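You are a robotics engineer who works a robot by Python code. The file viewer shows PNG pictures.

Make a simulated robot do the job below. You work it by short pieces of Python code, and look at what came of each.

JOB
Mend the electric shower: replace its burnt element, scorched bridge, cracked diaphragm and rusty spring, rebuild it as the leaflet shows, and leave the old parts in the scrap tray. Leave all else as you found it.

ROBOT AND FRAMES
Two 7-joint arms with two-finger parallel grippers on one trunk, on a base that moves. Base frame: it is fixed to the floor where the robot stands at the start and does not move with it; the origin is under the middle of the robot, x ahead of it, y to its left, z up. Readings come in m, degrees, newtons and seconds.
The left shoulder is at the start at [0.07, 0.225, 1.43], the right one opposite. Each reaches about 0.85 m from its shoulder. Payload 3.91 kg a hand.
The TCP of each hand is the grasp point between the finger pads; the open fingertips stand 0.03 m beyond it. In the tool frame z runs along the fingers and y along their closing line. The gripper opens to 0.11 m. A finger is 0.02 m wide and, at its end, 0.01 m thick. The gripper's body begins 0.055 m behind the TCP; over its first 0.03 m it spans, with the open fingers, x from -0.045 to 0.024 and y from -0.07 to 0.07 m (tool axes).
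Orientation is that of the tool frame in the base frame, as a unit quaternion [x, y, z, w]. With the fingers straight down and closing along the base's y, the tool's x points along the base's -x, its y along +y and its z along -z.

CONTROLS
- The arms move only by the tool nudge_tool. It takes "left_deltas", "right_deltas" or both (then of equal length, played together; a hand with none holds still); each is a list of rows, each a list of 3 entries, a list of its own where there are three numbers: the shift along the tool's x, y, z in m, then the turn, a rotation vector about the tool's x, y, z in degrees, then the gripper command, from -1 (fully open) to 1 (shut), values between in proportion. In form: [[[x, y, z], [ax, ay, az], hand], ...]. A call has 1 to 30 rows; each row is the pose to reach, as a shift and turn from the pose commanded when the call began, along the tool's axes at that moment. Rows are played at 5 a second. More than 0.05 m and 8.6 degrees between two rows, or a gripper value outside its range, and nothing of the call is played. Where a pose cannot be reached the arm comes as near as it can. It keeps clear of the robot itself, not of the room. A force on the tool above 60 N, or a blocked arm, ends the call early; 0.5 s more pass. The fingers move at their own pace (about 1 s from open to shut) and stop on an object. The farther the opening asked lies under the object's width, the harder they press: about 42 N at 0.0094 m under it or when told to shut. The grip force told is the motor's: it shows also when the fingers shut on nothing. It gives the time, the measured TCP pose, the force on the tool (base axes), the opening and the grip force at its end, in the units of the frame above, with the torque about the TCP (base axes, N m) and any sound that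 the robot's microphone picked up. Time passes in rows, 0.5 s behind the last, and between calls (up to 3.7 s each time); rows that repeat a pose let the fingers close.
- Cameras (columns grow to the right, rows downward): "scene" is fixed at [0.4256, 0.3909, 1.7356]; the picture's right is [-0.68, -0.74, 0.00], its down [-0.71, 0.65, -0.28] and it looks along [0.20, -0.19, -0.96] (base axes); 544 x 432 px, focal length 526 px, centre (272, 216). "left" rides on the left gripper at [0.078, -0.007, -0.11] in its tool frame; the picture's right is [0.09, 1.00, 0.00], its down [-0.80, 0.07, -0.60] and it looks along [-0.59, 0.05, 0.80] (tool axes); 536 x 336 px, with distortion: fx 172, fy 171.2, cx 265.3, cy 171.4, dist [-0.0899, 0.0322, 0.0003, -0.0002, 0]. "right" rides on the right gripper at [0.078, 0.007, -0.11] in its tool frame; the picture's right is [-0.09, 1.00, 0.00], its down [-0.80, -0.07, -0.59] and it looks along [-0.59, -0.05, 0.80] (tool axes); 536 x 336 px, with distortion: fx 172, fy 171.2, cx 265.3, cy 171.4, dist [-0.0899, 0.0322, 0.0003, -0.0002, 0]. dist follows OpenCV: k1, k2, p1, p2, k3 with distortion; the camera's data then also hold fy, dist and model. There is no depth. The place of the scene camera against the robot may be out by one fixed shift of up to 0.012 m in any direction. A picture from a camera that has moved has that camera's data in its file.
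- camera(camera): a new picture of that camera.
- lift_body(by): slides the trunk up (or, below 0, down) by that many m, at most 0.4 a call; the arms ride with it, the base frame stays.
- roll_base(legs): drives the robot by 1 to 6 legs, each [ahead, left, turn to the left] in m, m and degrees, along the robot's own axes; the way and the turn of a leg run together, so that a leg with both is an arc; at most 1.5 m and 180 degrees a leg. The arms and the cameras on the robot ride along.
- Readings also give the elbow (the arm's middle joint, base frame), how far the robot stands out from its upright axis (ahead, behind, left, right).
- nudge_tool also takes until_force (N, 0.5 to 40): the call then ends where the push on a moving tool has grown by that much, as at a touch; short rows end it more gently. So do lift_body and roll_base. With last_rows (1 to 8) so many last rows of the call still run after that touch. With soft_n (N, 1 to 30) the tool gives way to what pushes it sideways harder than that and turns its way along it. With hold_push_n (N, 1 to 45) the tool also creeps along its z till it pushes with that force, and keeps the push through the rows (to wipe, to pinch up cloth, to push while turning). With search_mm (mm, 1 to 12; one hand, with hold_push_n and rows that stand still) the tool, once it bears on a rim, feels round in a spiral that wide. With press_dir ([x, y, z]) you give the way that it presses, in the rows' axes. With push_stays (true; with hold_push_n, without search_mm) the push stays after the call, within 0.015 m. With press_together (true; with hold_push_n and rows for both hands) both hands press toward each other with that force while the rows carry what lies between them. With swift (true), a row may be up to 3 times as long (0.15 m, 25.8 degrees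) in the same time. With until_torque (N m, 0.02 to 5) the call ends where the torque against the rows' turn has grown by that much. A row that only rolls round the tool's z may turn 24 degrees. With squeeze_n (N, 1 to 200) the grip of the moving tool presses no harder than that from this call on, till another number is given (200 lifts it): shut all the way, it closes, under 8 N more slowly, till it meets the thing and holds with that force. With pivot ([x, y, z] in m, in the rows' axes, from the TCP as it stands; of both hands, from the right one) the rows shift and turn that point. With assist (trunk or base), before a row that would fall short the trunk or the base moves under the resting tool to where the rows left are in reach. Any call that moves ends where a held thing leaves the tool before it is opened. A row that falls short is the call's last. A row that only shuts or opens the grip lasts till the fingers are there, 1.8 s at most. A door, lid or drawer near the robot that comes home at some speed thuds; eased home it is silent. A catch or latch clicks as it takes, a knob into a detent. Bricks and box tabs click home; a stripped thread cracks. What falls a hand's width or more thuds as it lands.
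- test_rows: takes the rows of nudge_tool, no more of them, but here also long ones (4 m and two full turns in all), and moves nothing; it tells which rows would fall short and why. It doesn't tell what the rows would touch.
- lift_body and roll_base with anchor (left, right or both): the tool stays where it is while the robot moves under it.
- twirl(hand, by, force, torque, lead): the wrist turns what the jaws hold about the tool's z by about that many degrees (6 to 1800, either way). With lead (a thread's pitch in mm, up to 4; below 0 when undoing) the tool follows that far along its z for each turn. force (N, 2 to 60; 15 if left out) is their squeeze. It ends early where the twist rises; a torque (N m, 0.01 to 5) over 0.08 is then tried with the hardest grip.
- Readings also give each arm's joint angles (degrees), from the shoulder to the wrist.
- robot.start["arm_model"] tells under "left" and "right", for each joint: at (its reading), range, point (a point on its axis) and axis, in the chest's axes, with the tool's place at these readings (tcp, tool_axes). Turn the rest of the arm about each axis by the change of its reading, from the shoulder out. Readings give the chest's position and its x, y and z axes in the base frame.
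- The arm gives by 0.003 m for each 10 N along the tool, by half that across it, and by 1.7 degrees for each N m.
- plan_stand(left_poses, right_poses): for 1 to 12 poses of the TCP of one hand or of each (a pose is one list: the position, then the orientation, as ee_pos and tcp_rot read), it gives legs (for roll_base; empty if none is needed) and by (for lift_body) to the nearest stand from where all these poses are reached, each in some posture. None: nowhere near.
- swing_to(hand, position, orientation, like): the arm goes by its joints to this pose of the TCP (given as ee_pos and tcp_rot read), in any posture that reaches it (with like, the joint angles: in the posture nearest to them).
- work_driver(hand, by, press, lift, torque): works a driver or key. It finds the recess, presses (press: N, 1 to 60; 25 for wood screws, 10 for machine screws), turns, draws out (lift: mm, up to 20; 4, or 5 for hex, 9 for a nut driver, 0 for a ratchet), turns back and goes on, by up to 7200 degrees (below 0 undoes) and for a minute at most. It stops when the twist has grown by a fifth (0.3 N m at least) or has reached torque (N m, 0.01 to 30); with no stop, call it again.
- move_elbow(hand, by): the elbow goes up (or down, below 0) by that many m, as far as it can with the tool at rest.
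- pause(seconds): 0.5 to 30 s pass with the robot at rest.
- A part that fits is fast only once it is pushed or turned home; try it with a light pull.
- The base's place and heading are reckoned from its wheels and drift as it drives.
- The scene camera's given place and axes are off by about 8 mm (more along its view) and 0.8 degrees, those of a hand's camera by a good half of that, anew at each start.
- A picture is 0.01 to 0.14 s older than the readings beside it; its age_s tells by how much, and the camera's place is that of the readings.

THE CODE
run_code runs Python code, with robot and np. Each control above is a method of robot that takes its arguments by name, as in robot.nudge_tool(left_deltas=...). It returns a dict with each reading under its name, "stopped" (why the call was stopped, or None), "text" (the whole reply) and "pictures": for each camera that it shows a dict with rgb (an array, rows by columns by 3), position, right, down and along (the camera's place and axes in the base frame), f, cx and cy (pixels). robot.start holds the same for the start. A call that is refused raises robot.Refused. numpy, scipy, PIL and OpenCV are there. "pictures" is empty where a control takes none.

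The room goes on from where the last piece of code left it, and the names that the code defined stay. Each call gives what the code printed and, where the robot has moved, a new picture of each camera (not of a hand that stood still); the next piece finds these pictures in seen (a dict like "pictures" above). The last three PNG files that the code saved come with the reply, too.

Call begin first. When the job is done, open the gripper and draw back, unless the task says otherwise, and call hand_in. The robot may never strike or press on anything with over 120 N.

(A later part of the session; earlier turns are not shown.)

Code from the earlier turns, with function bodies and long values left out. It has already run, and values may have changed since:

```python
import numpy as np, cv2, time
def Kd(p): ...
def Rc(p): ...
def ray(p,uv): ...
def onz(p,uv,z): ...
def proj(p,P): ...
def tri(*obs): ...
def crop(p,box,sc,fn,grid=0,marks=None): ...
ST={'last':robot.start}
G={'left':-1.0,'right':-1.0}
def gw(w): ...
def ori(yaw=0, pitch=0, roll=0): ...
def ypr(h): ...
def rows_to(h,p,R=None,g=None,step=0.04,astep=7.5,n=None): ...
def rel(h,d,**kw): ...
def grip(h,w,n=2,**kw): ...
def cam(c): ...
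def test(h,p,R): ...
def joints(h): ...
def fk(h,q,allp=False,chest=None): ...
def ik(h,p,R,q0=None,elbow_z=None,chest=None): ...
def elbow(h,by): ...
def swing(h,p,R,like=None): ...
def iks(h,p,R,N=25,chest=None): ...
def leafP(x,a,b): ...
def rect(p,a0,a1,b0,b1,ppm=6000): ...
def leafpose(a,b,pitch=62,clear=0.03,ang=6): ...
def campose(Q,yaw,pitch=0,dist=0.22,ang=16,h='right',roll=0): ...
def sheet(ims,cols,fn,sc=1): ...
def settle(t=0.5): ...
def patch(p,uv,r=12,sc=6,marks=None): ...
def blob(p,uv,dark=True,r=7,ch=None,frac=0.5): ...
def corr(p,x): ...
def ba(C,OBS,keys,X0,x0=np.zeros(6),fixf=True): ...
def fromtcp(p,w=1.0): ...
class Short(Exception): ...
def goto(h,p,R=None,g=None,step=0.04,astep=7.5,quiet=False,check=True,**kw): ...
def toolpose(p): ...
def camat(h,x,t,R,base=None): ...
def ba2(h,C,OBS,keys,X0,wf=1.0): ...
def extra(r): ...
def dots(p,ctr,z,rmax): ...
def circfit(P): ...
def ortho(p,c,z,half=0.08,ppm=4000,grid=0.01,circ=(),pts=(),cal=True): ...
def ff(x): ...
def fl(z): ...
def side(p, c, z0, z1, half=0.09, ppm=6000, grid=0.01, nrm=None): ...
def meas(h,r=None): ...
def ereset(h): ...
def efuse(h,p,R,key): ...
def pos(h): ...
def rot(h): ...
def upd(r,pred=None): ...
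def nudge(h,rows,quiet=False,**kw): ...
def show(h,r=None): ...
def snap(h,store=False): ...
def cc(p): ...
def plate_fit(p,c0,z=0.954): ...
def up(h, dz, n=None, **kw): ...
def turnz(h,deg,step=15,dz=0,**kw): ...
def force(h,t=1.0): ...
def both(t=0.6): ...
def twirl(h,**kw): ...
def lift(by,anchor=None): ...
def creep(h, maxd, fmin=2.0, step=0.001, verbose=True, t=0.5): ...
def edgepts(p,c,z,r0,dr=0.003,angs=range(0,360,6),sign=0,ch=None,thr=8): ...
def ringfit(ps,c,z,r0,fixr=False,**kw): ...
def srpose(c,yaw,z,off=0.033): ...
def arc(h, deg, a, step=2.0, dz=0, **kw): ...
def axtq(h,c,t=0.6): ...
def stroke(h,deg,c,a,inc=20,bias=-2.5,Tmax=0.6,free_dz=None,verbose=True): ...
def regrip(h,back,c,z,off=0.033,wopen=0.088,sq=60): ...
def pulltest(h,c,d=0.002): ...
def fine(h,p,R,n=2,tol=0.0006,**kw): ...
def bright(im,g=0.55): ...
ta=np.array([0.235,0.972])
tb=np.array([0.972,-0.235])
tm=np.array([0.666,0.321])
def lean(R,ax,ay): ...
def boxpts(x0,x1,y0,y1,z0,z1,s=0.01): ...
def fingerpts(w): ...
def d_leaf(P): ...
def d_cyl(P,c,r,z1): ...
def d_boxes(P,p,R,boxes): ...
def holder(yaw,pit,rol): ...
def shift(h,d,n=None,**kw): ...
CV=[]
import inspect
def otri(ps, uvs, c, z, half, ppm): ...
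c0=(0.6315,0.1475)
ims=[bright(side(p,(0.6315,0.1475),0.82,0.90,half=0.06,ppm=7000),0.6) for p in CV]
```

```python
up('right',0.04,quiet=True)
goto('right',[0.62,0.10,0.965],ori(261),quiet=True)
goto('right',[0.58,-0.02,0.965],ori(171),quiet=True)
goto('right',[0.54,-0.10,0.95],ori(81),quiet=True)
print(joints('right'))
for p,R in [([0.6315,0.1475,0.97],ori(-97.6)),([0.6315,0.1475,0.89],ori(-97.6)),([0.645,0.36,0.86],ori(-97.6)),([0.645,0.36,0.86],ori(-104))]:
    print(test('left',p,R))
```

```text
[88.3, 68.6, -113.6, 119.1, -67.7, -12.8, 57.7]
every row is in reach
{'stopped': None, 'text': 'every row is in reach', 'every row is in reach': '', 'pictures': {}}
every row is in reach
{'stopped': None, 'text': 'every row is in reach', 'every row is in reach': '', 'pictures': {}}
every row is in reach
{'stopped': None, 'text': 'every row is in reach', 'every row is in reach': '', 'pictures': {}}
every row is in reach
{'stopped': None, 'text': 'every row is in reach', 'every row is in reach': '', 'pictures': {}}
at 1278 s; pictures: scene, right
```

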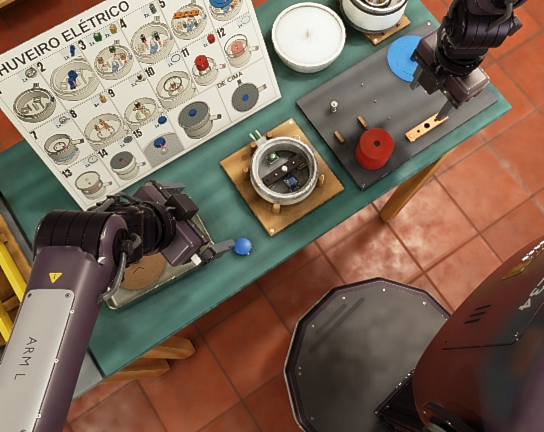

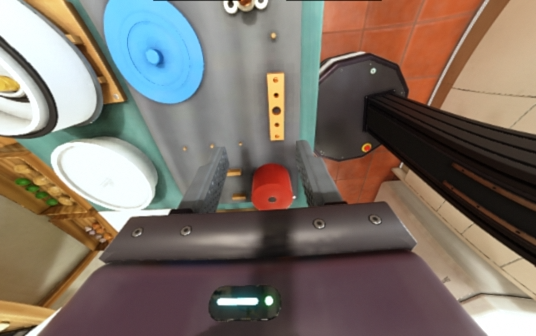

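```python
goto('left',[0.635,0.26,0.98],ori(-97.6),g=gw(0.032),quiet=True)
goto('left',[0.6315,0.1475,0.96],ori(-97.6),quiet=True)
fine('left',[0.6315,0.1475,0.915],ori(-97.6))
p=snap('left'); print(joints('left'))
sheet([bright(ortho(p,(0.6315,0.1475),0.866,half=0.06,ppm=7000,pts=[(0.6315,0.1475)]),0.7)],1,'a.png')
```

```text
l p [0.6317 0.1473 0.9147] ypr [-97.5   0.1  -0. ] F [-0.4, 0.3, -0.1] M [0.02, 0.04, 0.01] w 0.0315 gf 0.0
[87.0, 0.4, -116.0, 77.3, -63.5, 2.5, 70.7]
at 1283 s; pictures: scene, left, a.png
```

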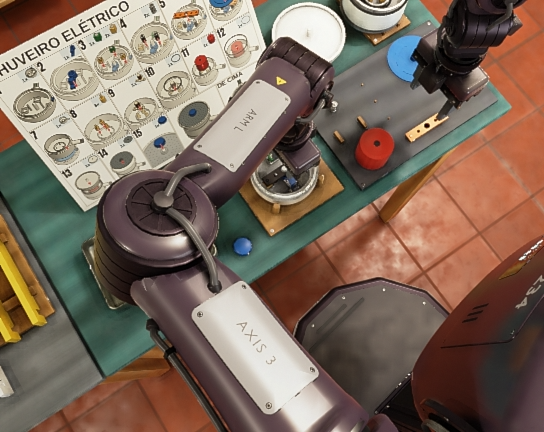

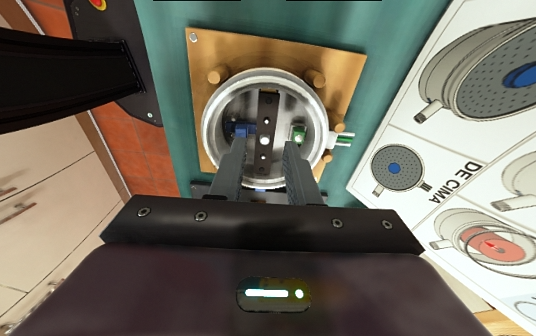

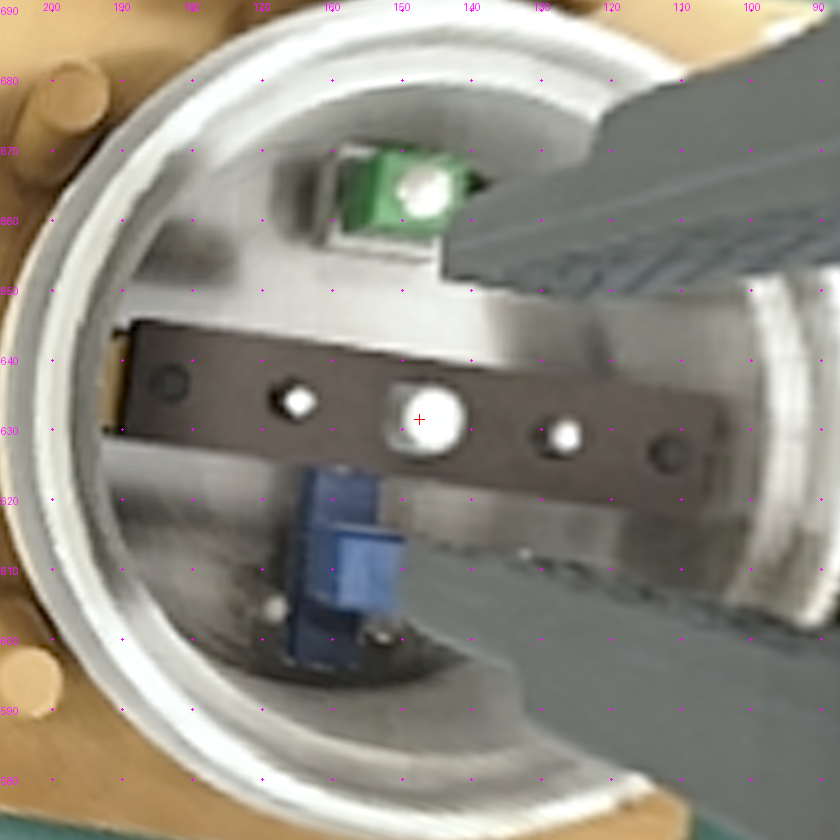

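```python
grip('left',0.026,n=2,quiet=True)
fine('left',[0.6315,0.1475,0.900],ori(-97.6))
force('left')
creep('left',0.0092,fmin=1.5,step=0.0023)
grip('left',0.0,n=4,squeeze_n=15)
force('left')
p=snap('left')
sheet([bright(ortho(p,(0.6315,0.1475),0.866,half=0.06,ppm=7000,pts=[(0.6315,0.1475)]),0.7)],1,'a.png')
```

```text
l p [0.6315 0.1477 0.9002] ypr [-97.6  -0.1  -0. ] F [0.5, -0.9, -0.1] M [0.03, -0.01, -0.02] w 0.0253 gf 0.1
   mean F [0.14, 0.05, -0.07] M [0.01, 0.01, 0.01]
   0.0023 [0.6316 0.1475 0.8971] [-0.26 -0.08 -0.08] [0.0, 0.01, 0.01]
   0.0046 [0.6316 0.1476 0.8947] [-0.15 -0.43  0.21] [0.02, 0.02, 0.02]
   0.0069 [0.6314 0.1473 0.8923] [ 0.09 -0.02 -0.19] [-0.01, -0.03, 0.03]
   0.0092 [0.6312 0.1475 0.8901] [ 0.1   0.21 -0.14] [0.0, -0.02, 0.01]
l p [0.6312 0.1476 0.8902] ypr [-97.8  -0.2  -0. ] F [-0.5, 1.1, 2.7] M [0.03, 0.03, 0.03] w 0.0177 gf 12.6
   mean F [-0.13, 0.81, 2.49] M [0.03, 0.0, 0.01]
at 1295 s; pictures: scene, left, a.png
```

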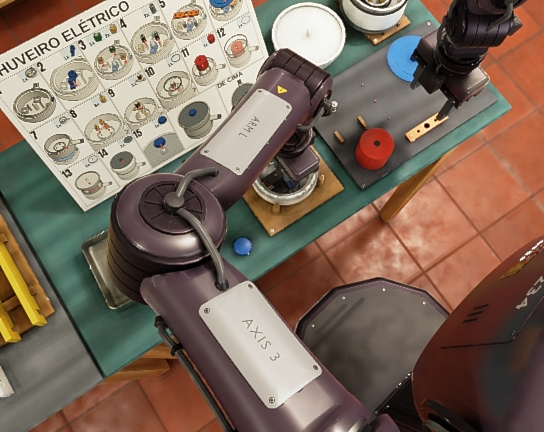

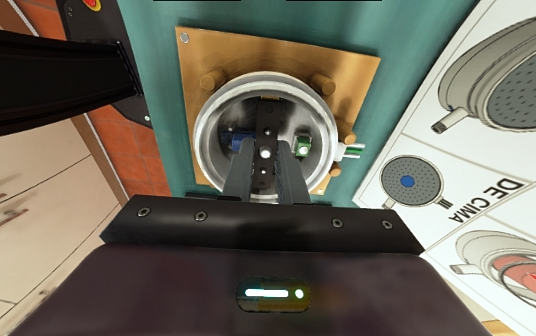

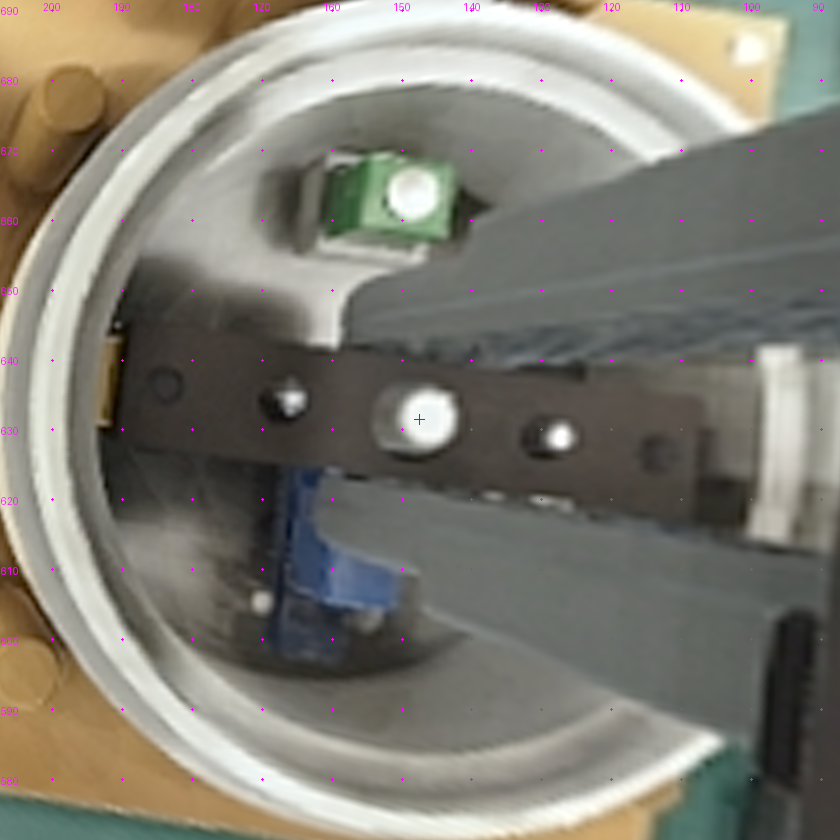

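```python
for i in range(5):
    up('left',0.002,quiet=True); F=force('left',0.6); print(pos('left'))
    if F[2]<-4: break
p=snap('left')
sheet([bright(ortho(p,(0.6315,0.1475),0.876,half=0.06,ppm=7000,pts=[(0.6315,0.1475)]),0.7)],1,'a.png')
```

```text
mean F [-0.26, 0.03, -0.31] M [-0.02, -0.09, -0.02]
[0.631  0.1478 0.8925]
   mean F [-0.09, 0.03, -0.2] M [0.0, 0.02, 0.01]
[0.6309 0.1478 0.8945]
   mean F [0.99, -0.26, -0.46] M [0.01, -0.02, 0.0]
[0.6309 0.1479 0.8965]
   mean F [1.5, 0.12, -0.28] M [0.01, -0.02, -0.04]
[0.6308 0.1477 0.8984]
   mean F [0.14, 0.29, -0.1] M [-0.03, -0.02, 0.0]
[0.6303 0.1477 0.9002]
at 1301 s; pictures: scene, left, a.png
```

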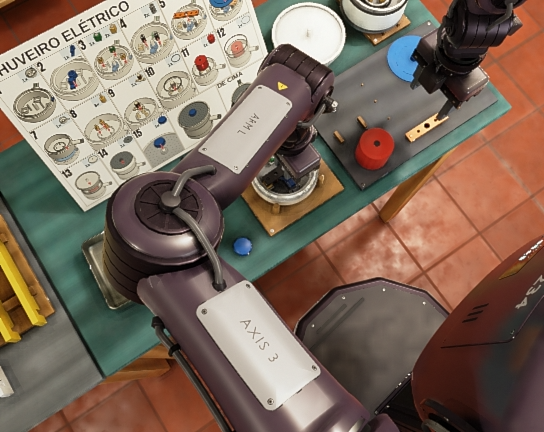

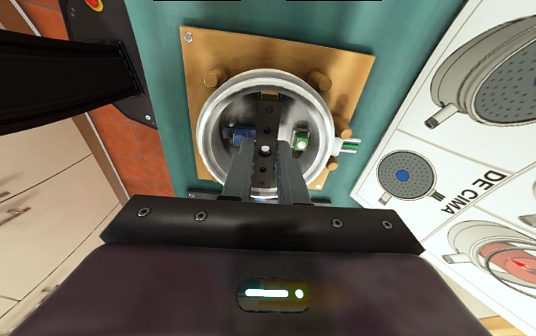

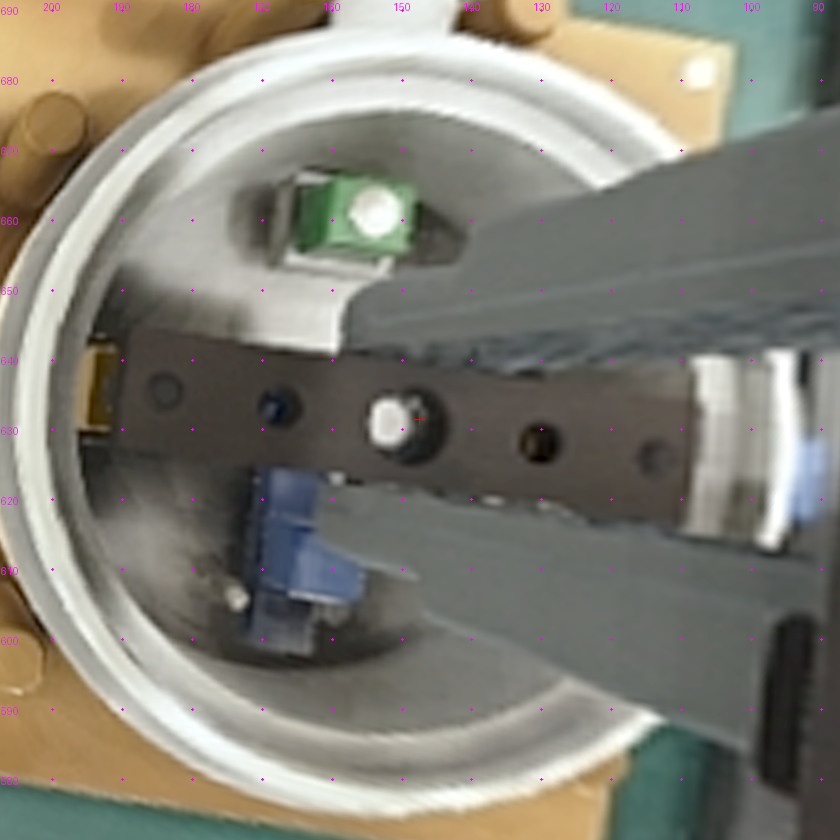

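```python
pb0=p
up('left',0.05,quiet=True)
goto('left',[0.635,0.26,0.96],ori(-100),quiet=True)
goto('left',[0.650,0.372,0.93],ori(-103.6),quiet=True)
p=snap('left')
tm_=np.array(tm[:2]); ta_=np.array(ta[:2]); tb_=np.array(tb[:2])
pts=[tm_+tb_*s*0.0625+ta_*t for s in(-1,1) for t in (0,0.05,0.1,0.15)]
sheet([bright(ortho(p,(0.68,0.40),0.825,half=0.11,ppm=4000),0.7),bright(ortho(p,(0.68,0.40),0.853,half=0.11,ppm=4000,pts=pts),0.7)],2,'a.png')
```

```text
at 1306 s; pictures: scene, left, a.png
```

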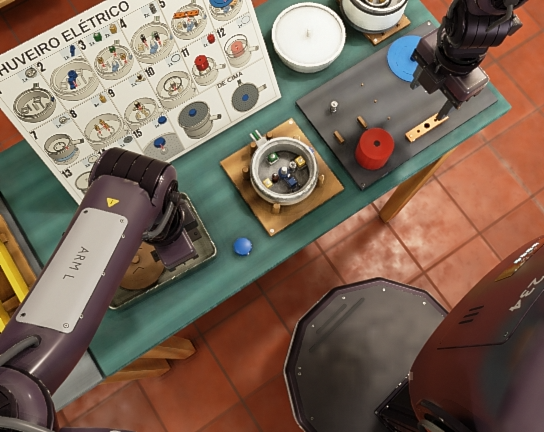

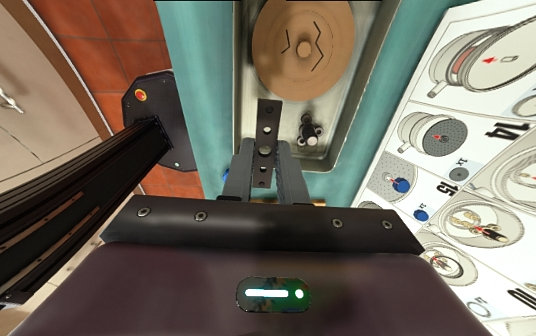

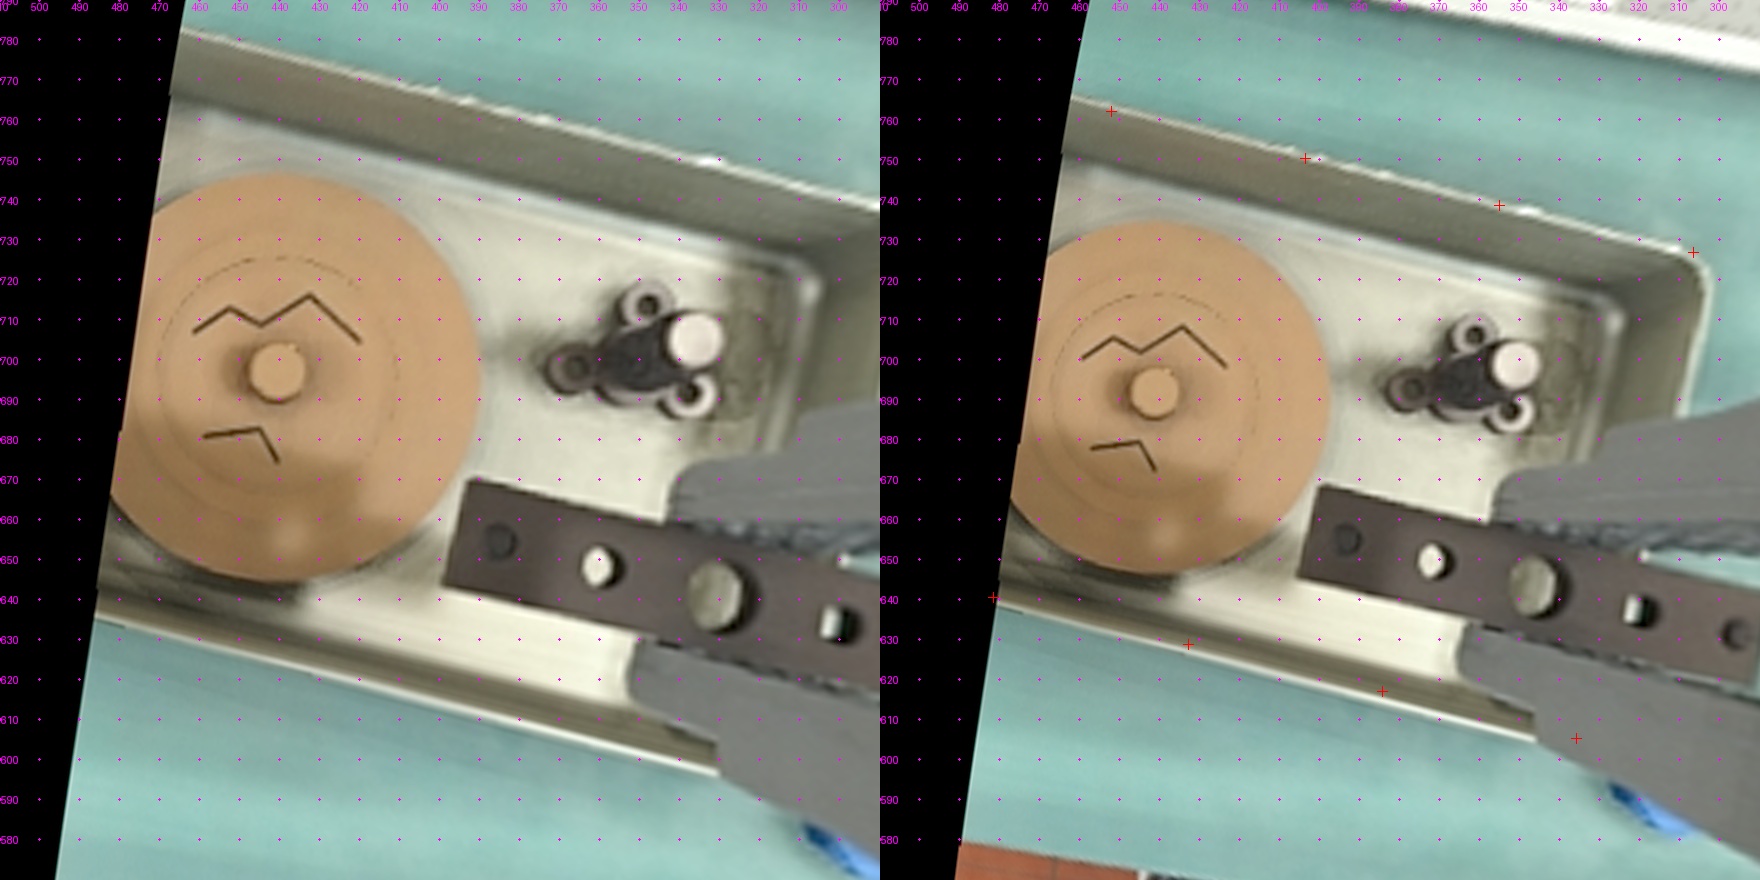

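```python
q=tm_+ta_*0.052-tb_*0.026
fine('left',[*q,0.90],ori(-103.6),n=1)
fine('left',[*q,0.864],ori(-103.6),n=1)
ok,d=creep('left',0.012,fmin=1.0,step=0.0015)
print(ok,d,pos('left'))
up('left',0.0007,quiet=True)
grip('left',0.024,n=3)
up('left',0.06,quiet=True)
p=snap('left')
sheet([bright(ortho(p,(0.68,0.40),0.825,half=0.11,ppm=4000),0.7)],1,'a.png')
```

```text
l p [0.6531 0.3779 0.9004] ypr [-103.6    0.1    0. ] F [0.1, 0.0, 0.5] M [0.0, -0.01, 0.03] w 0.0177 gf 12.0
l p [0.6528 0.378  0.8637] ypr [-103.6   -0.    -0. ] F [0.4, 0.0, -0.4] M [0.02, -0.01, -0.03] w 0.0177 gf 12.5
   0.0015 [0.6524 0.3781 0.8624] [ 0.1   0.2  -0.26] [0.04, 0.01, 0.04]
   0.0030 [0.6526 0.3783 0.8611] [-0.33 -0.44 -0.4 ] [0.02, 0.02, 0.01]
   0.0045 [0.6527 0.3799 0.8614] [-0.44 -0.08 -0.18] [-0.02, -0.04, 0.0]
   0.0060 [0.6532 0.3792 0.8598] [ 0.15 -0.32  0.74] [0.01, -0.05, 0.01]
   0.0075 [0.653  0.3789 0.8585] [-1.18 -0.31  3.2 ] [0.03, -0.01, 0.03]
True 0.0075 [0.653  0.3789 0.8585]
l p [0.653  0.379  0.8589] ypr [-103.6   -0.1   -0.1] F [0.1, -0.3, 0.3] M [0.0, 0.03, -0.01] w 0.0237 gf 0.1
at 1321 s; pictures: scene, left, a.png
```

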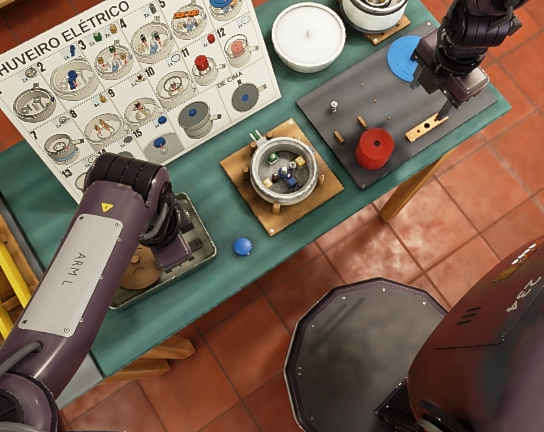

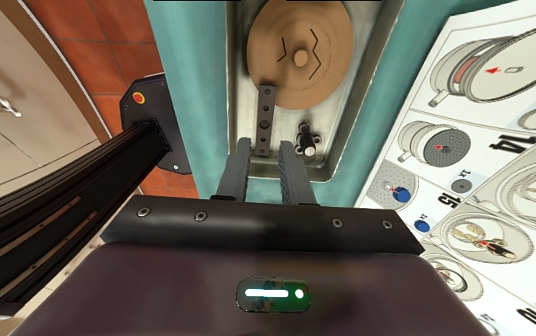

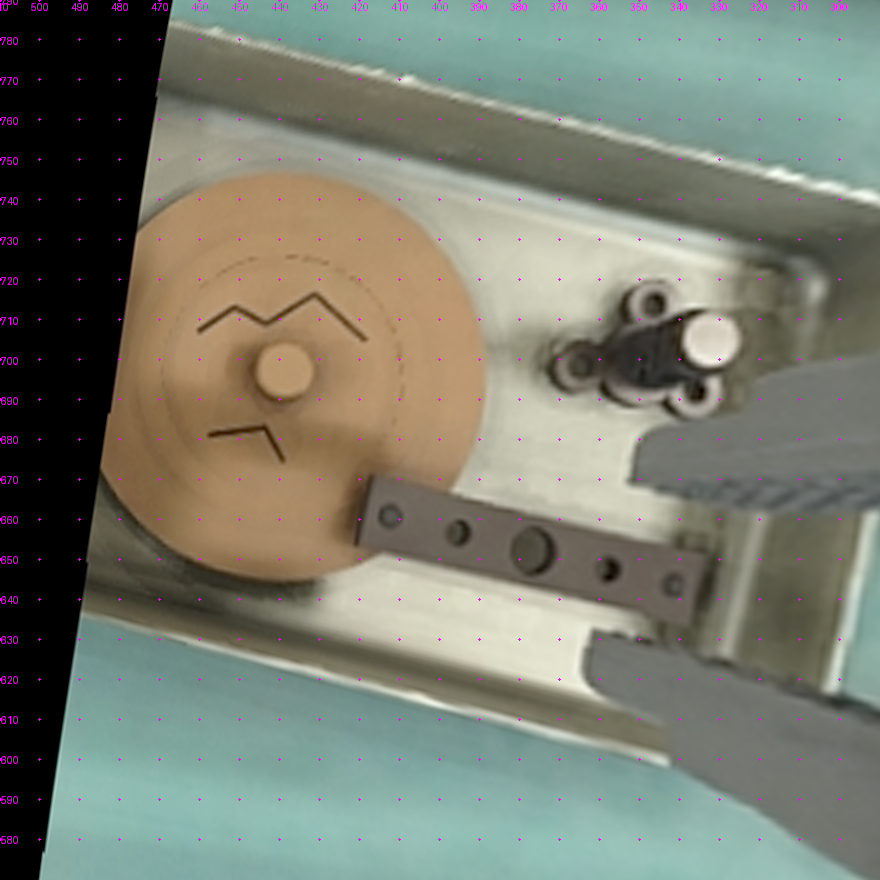

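```python
goto('left',[0.635,0.26,0.96],ori(-97.6),g=gw(0.05),quiet=True)
SV=[]
for yaw,pit,P in [(-97.6,0,[0.6315,0.1475,0.925]),(-150,0,[0.6315,0.1475,0.925]),(-187.6,0,[0.6315,0.1475,0.925]),(-50,0,[0.6315,0.1475,0.925]),(-7.6,0,[0.6315,0.1475,0.925])]:
    try:
        if yaw==-50: goto('left',P,ori(-120),quiet=True)
        goto('left',P,ori(yaw,pit),quiet=True); settle(0.5); SV.append(snap('left')); print(yaw,joints('left'))
    except Exception as e: print(yaw,'fail',e)
sheet([bright(ortho(p,(0.6315,0.1475),0.866,half=0.06,ppm=5000),0.7) for p in SV],3,'a.png')
```

```text
-97.6 [88.1, 1.8, -111.6, 79.7, -68.1, 1.7, 71.1]
-150 [95.7, -0.9, -121.9, 82.3, -58.7, 9.6, 24.2]
-187.6 [100.1, -4.2, -127.9, 83.3, -52.5, 14.1, -8.6]
-50 [83.1, 3.9, -104.6, 78.3, -73.8, -4.0, 114.7]
-7.6 [79.9, 4.3, -100.9, 76.8, -76.3, -7.4, 154.6]
at 1336 s; pictures: scene, left, a.png
```

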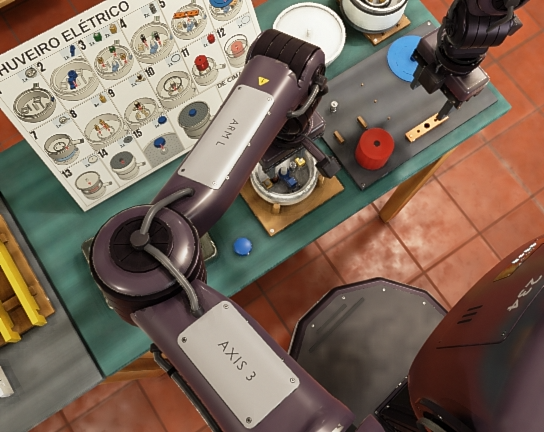

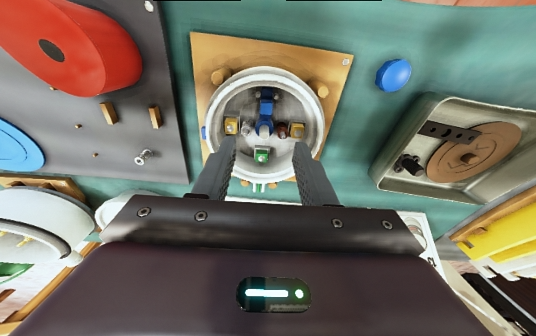

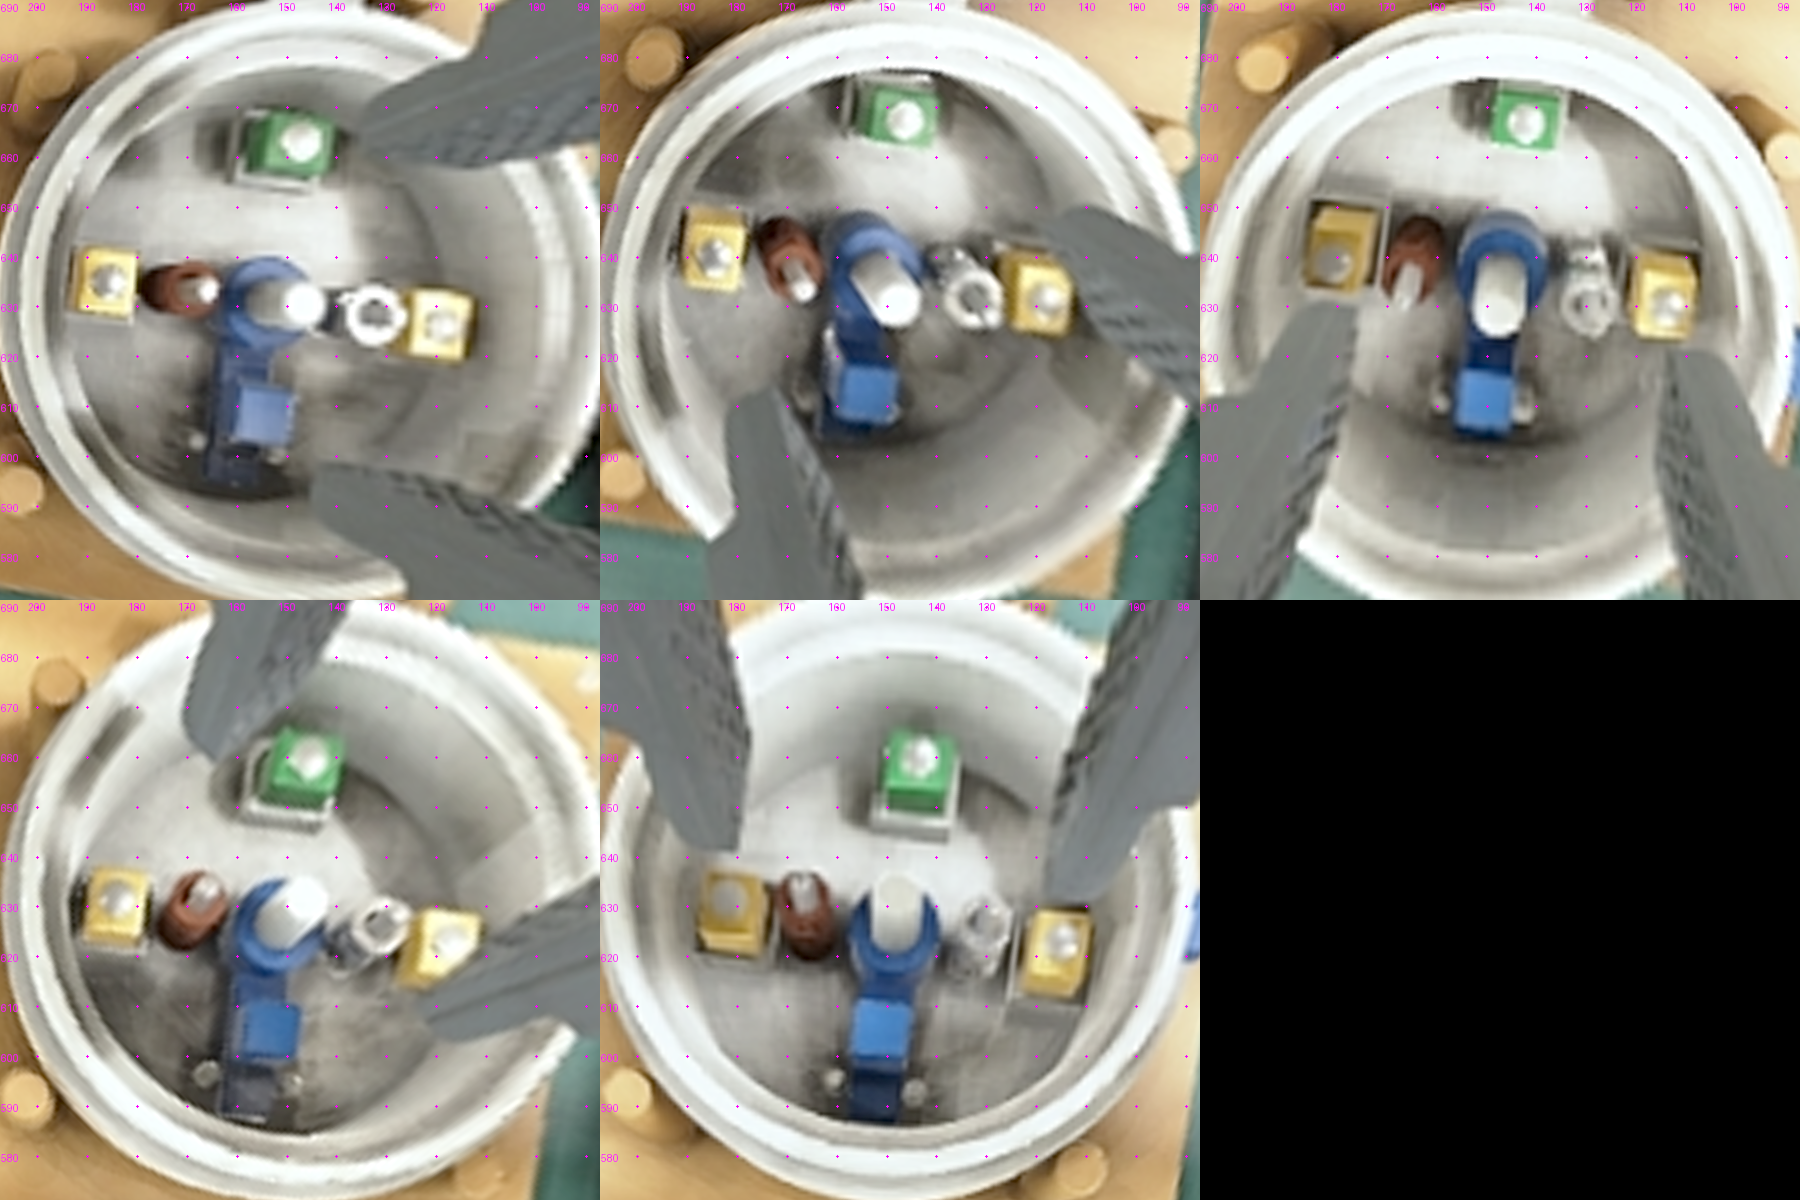

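```python
c0=(0.6315,0.1475)
for nm,uv in dict(brassP=[(106,283),(114,255),(132,263),(116,300),(129,300)],brassM=[(439,326),(446,296),(465,300),(452,340),(461,339)],pinP=[(204,289),(202,288),(205,298),(208,287),(205,284)],cpin=[(301,301),(295,302),(297,314),(303,297),(297,296)],springM=[(376,314),(372,299),(388,308),(380,326),(386,324)],rust=[(186,289),(192,270),(208,280),(198,298),(205,300)],ring=[(268,301),(275,272),(302,271),(279,322),(296,330)]).items():
    print(nm,*otri(SV,uv,c0,0.866,0.06,5000))
sheet([bright(ortho(p,(0.634,0.1665),0.857,half=0.025,ppm=12000,grid=0.005,circ=[(0.634,0.1665,0.005)]),0.6) for p in SV],3,'a.png')
```

```text
brassP [0.6356 0.1838 0.8553] [0.0006 0.0014 0.001  0.0007 0.0008]
brassM [0.627  0.1127 0.8554] [0.0012 0.0013 0.0003 0.0012 0.001 ]
pinP [0.6337 0.1666 0.8675] [0.0005 0.001  0.0011 0.0004 0.0004]
cpin [0.6311 0.1483 0.8687] [0.0002 0.0012 0.0011 0.0005 0.0001]
springM [0.6285 0.1298 0.8607] [0.0003 0.0016 0.0009 0.0008 0.0005]
rust [0.634  0.1674 0.8594] [0.001  0.0013 0.0013 0.0008 0.0005]
ring [0.6314 0.1479 0.8513] [0.0003 0.001  0.0004 0.0006 0.0002]
at 1336 s; pictures: a.png
```

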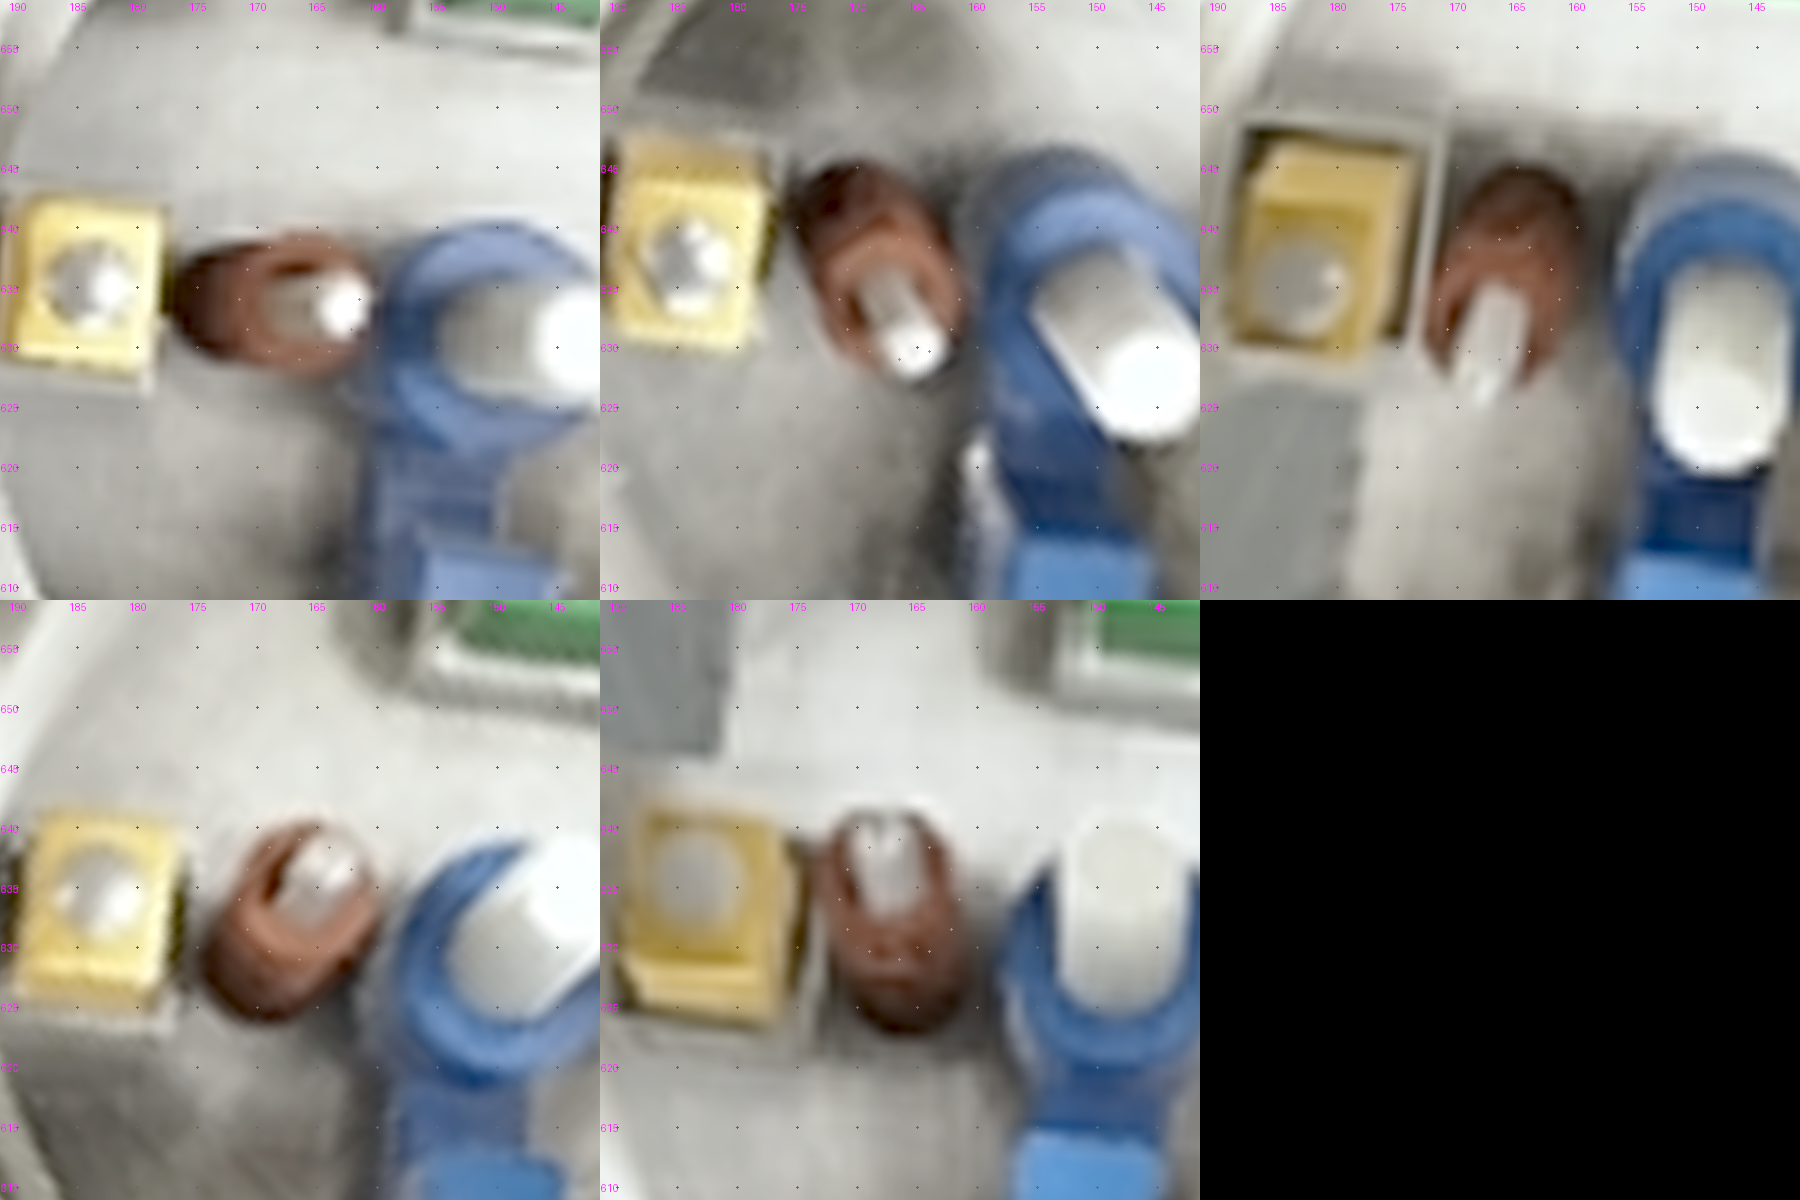

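```python
goto('left',[0.6338,0.1667,0.925],ori(-97.6),g=gw(0.021),quiet=True)
fine('left',[0.6338,0.1667,0.902],ori(-97.6))
fine('left',[0.6338,0.1667,0.894],ori(-97.6))
creep('left',0.009,fmin=1.5,step=0.003)
p=snap('left')
sheet([bright(ortho(p,(0.634,0.1665),0.860,half=0.04,ppm=10000,grid=0.005,pts=[(0.6338,0.1667)]),0.6)],1,'a.png')
```

```text
l p [0.6337 0.1669 0.9015] ypr [-97.7  -0.    0. ] F [-0.2, -0.4, -0.7] M [0.0, 0.01, 0.03] w 0.0233 gf 0.0
l p [0.6338 0.1666 0.8941] ypr [-97.5   0.   -0. ] F [0.6, 0.5, 0.6] M [0.02, 0.0, -0.01] w 0.0265 gf 0.0
   0.0030 [0.6339 0.1666 0.8908] [-0.02  0.48  0.14] [0.01, -0.03, -0.01]
   0.0060 [0.634  0.1664 0.8879] [0.31 0.08 0.03] [0.01, 0.02, 0.02]
   0.0090 [0.6335 0.1663 0.8849] [ 0.04 -0.35 -0.03] [0.02, 0.01, -0.01]
at 1349 s; pictures: scene, left, a.png
```

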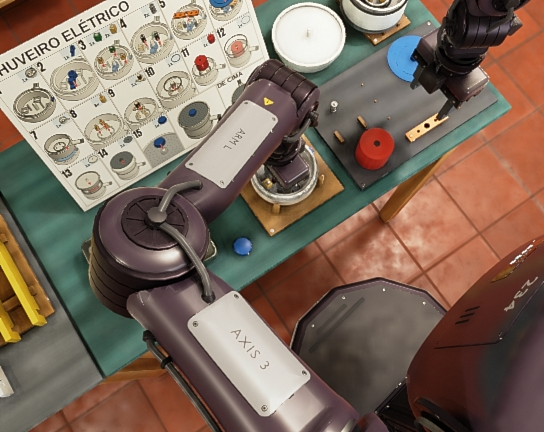

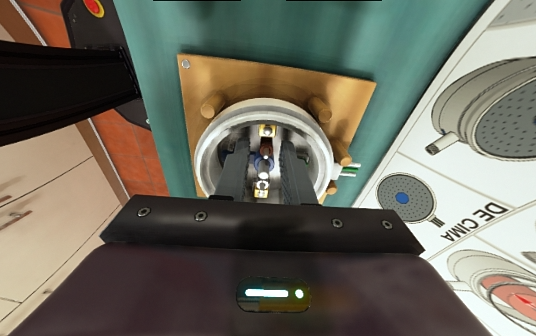

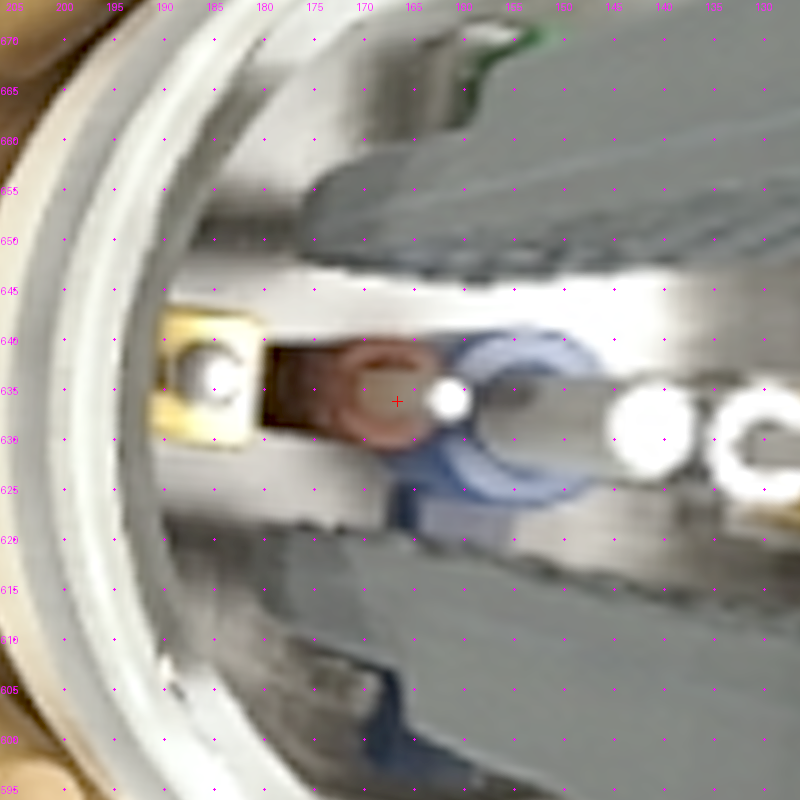

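```python
print(ST['last']['left_grip_width'],G)
grip('left',0.0,n=5,squeeze_n=9)
force('left')
ps0=snap('left')
for i in range(4):
    up('left',0.003,quiet=True); F=force('left',0.6); print(pos('left'))
    if F[2]<-3: break
p=snap('left')
sheet([bright(ortho(q_,(0.634,0.1665),z_,half=0.04,ppm=10000,grid=0.005,pts=[(0.6338,0.1667)]),0.6) for q_,z_ in [(ps0,0.86),(p,0.872)]],2,'a.png')
```

```text
0.0256 {'left': 0.6181818181818182, 'right': -0.09090909090909083}
l p [0.6333 0.1663 0.8847] ypr [-97.5   0.1  -0.2] F [1.2, -1.3, 1.9] M [-0.03, -0.03, -0.03] w 0.0108 gf 15.5
   mean F [0.72, -0.5, 1.57] M [-0.04, -0.02, -0.02]
   mean F [-0.02, -0.29, -0.03] M [-0.03, 0.01, 0.01]
[0.6332 0.1662 0.8878]
   mean F [-0.07, -0.01, -0.23] M [0.01, -0.03, 0.01]
[0.6332 0.1661 0.8907]
   mean F [-0.33, -0.36, -0.21] M [0.0, 0.01, 0.02]
[0.6332 0.1663 0.8937]
   mean F [-0.06, -0.62, -0.13] M [0.03, -0.02, 0.0]
[0.6334 0.1664 0.8964]
at 1359 s; pictures: scene, left, a.png
```

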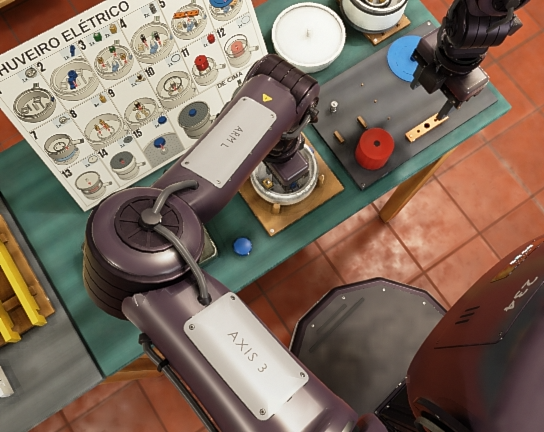

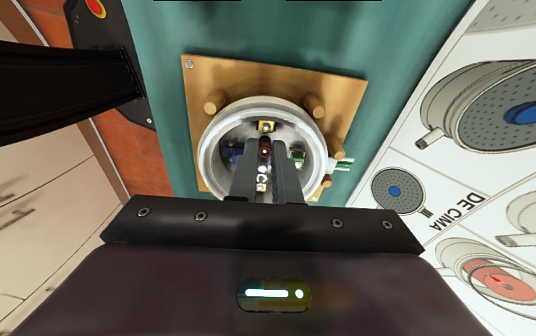

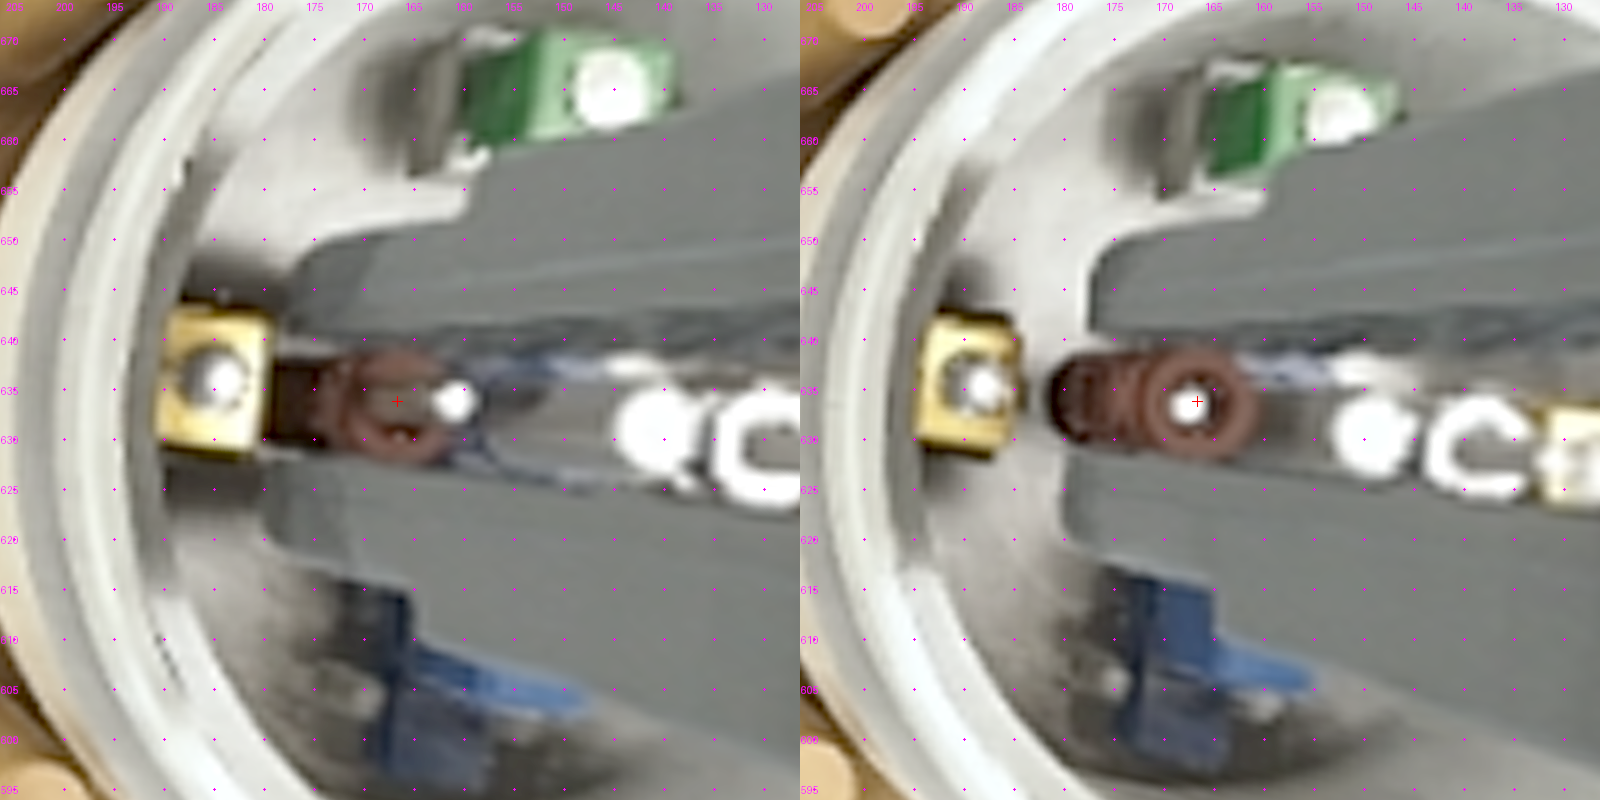

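```python
RS=[]
for i in range(4):
    up('left',0.006,quiet=True); F=force('left',0.6); print(pos('left')); RS.append(snap('left'))
    if F[2]<-3: break
sheet([bright(ortho(q_,(0.634,0.1665),0.868,half=0.03,ppm=10000,grid=0.005,pts=[(0.6338,0.1667)]),0.6) for q_ in RS],2,'a.png')
up('left',0.04,quiet=True)
goto('left',[0.645,0.26,0.96],ori(-100),quiet=True)
goto('left',[0.685,0.385,0.93],ori(-103.6),quiet=True)
p=snap('left')
sheet([bright(ortho(p,(0.68,0.40),0.825,half=0.11,ppm=4000),0.7)],1,'b.png')
```

```text
mean F [-0.18, 0.38, 0.23] M [0.01, 0.0, 0.02]
[0.6336 0.1662 0.9024]
   mean F [-0.11, -0.28, 0.01] M [-0.02, 0.03, 0.01]
[0.6337 0.166  0.9085]
   mean F [0.38, -0.22, -0.09] M [0.03, 0.0, -0.02]
[0.6338 0.1659 0.9145]
   mean F [-0.1, -0.07, -0.46] M [-0.01, -0.02, -0.02]
[0.6336 0.1659 0.9202]
at 1372 s; pictures: scene, left, a.png, b.png
```

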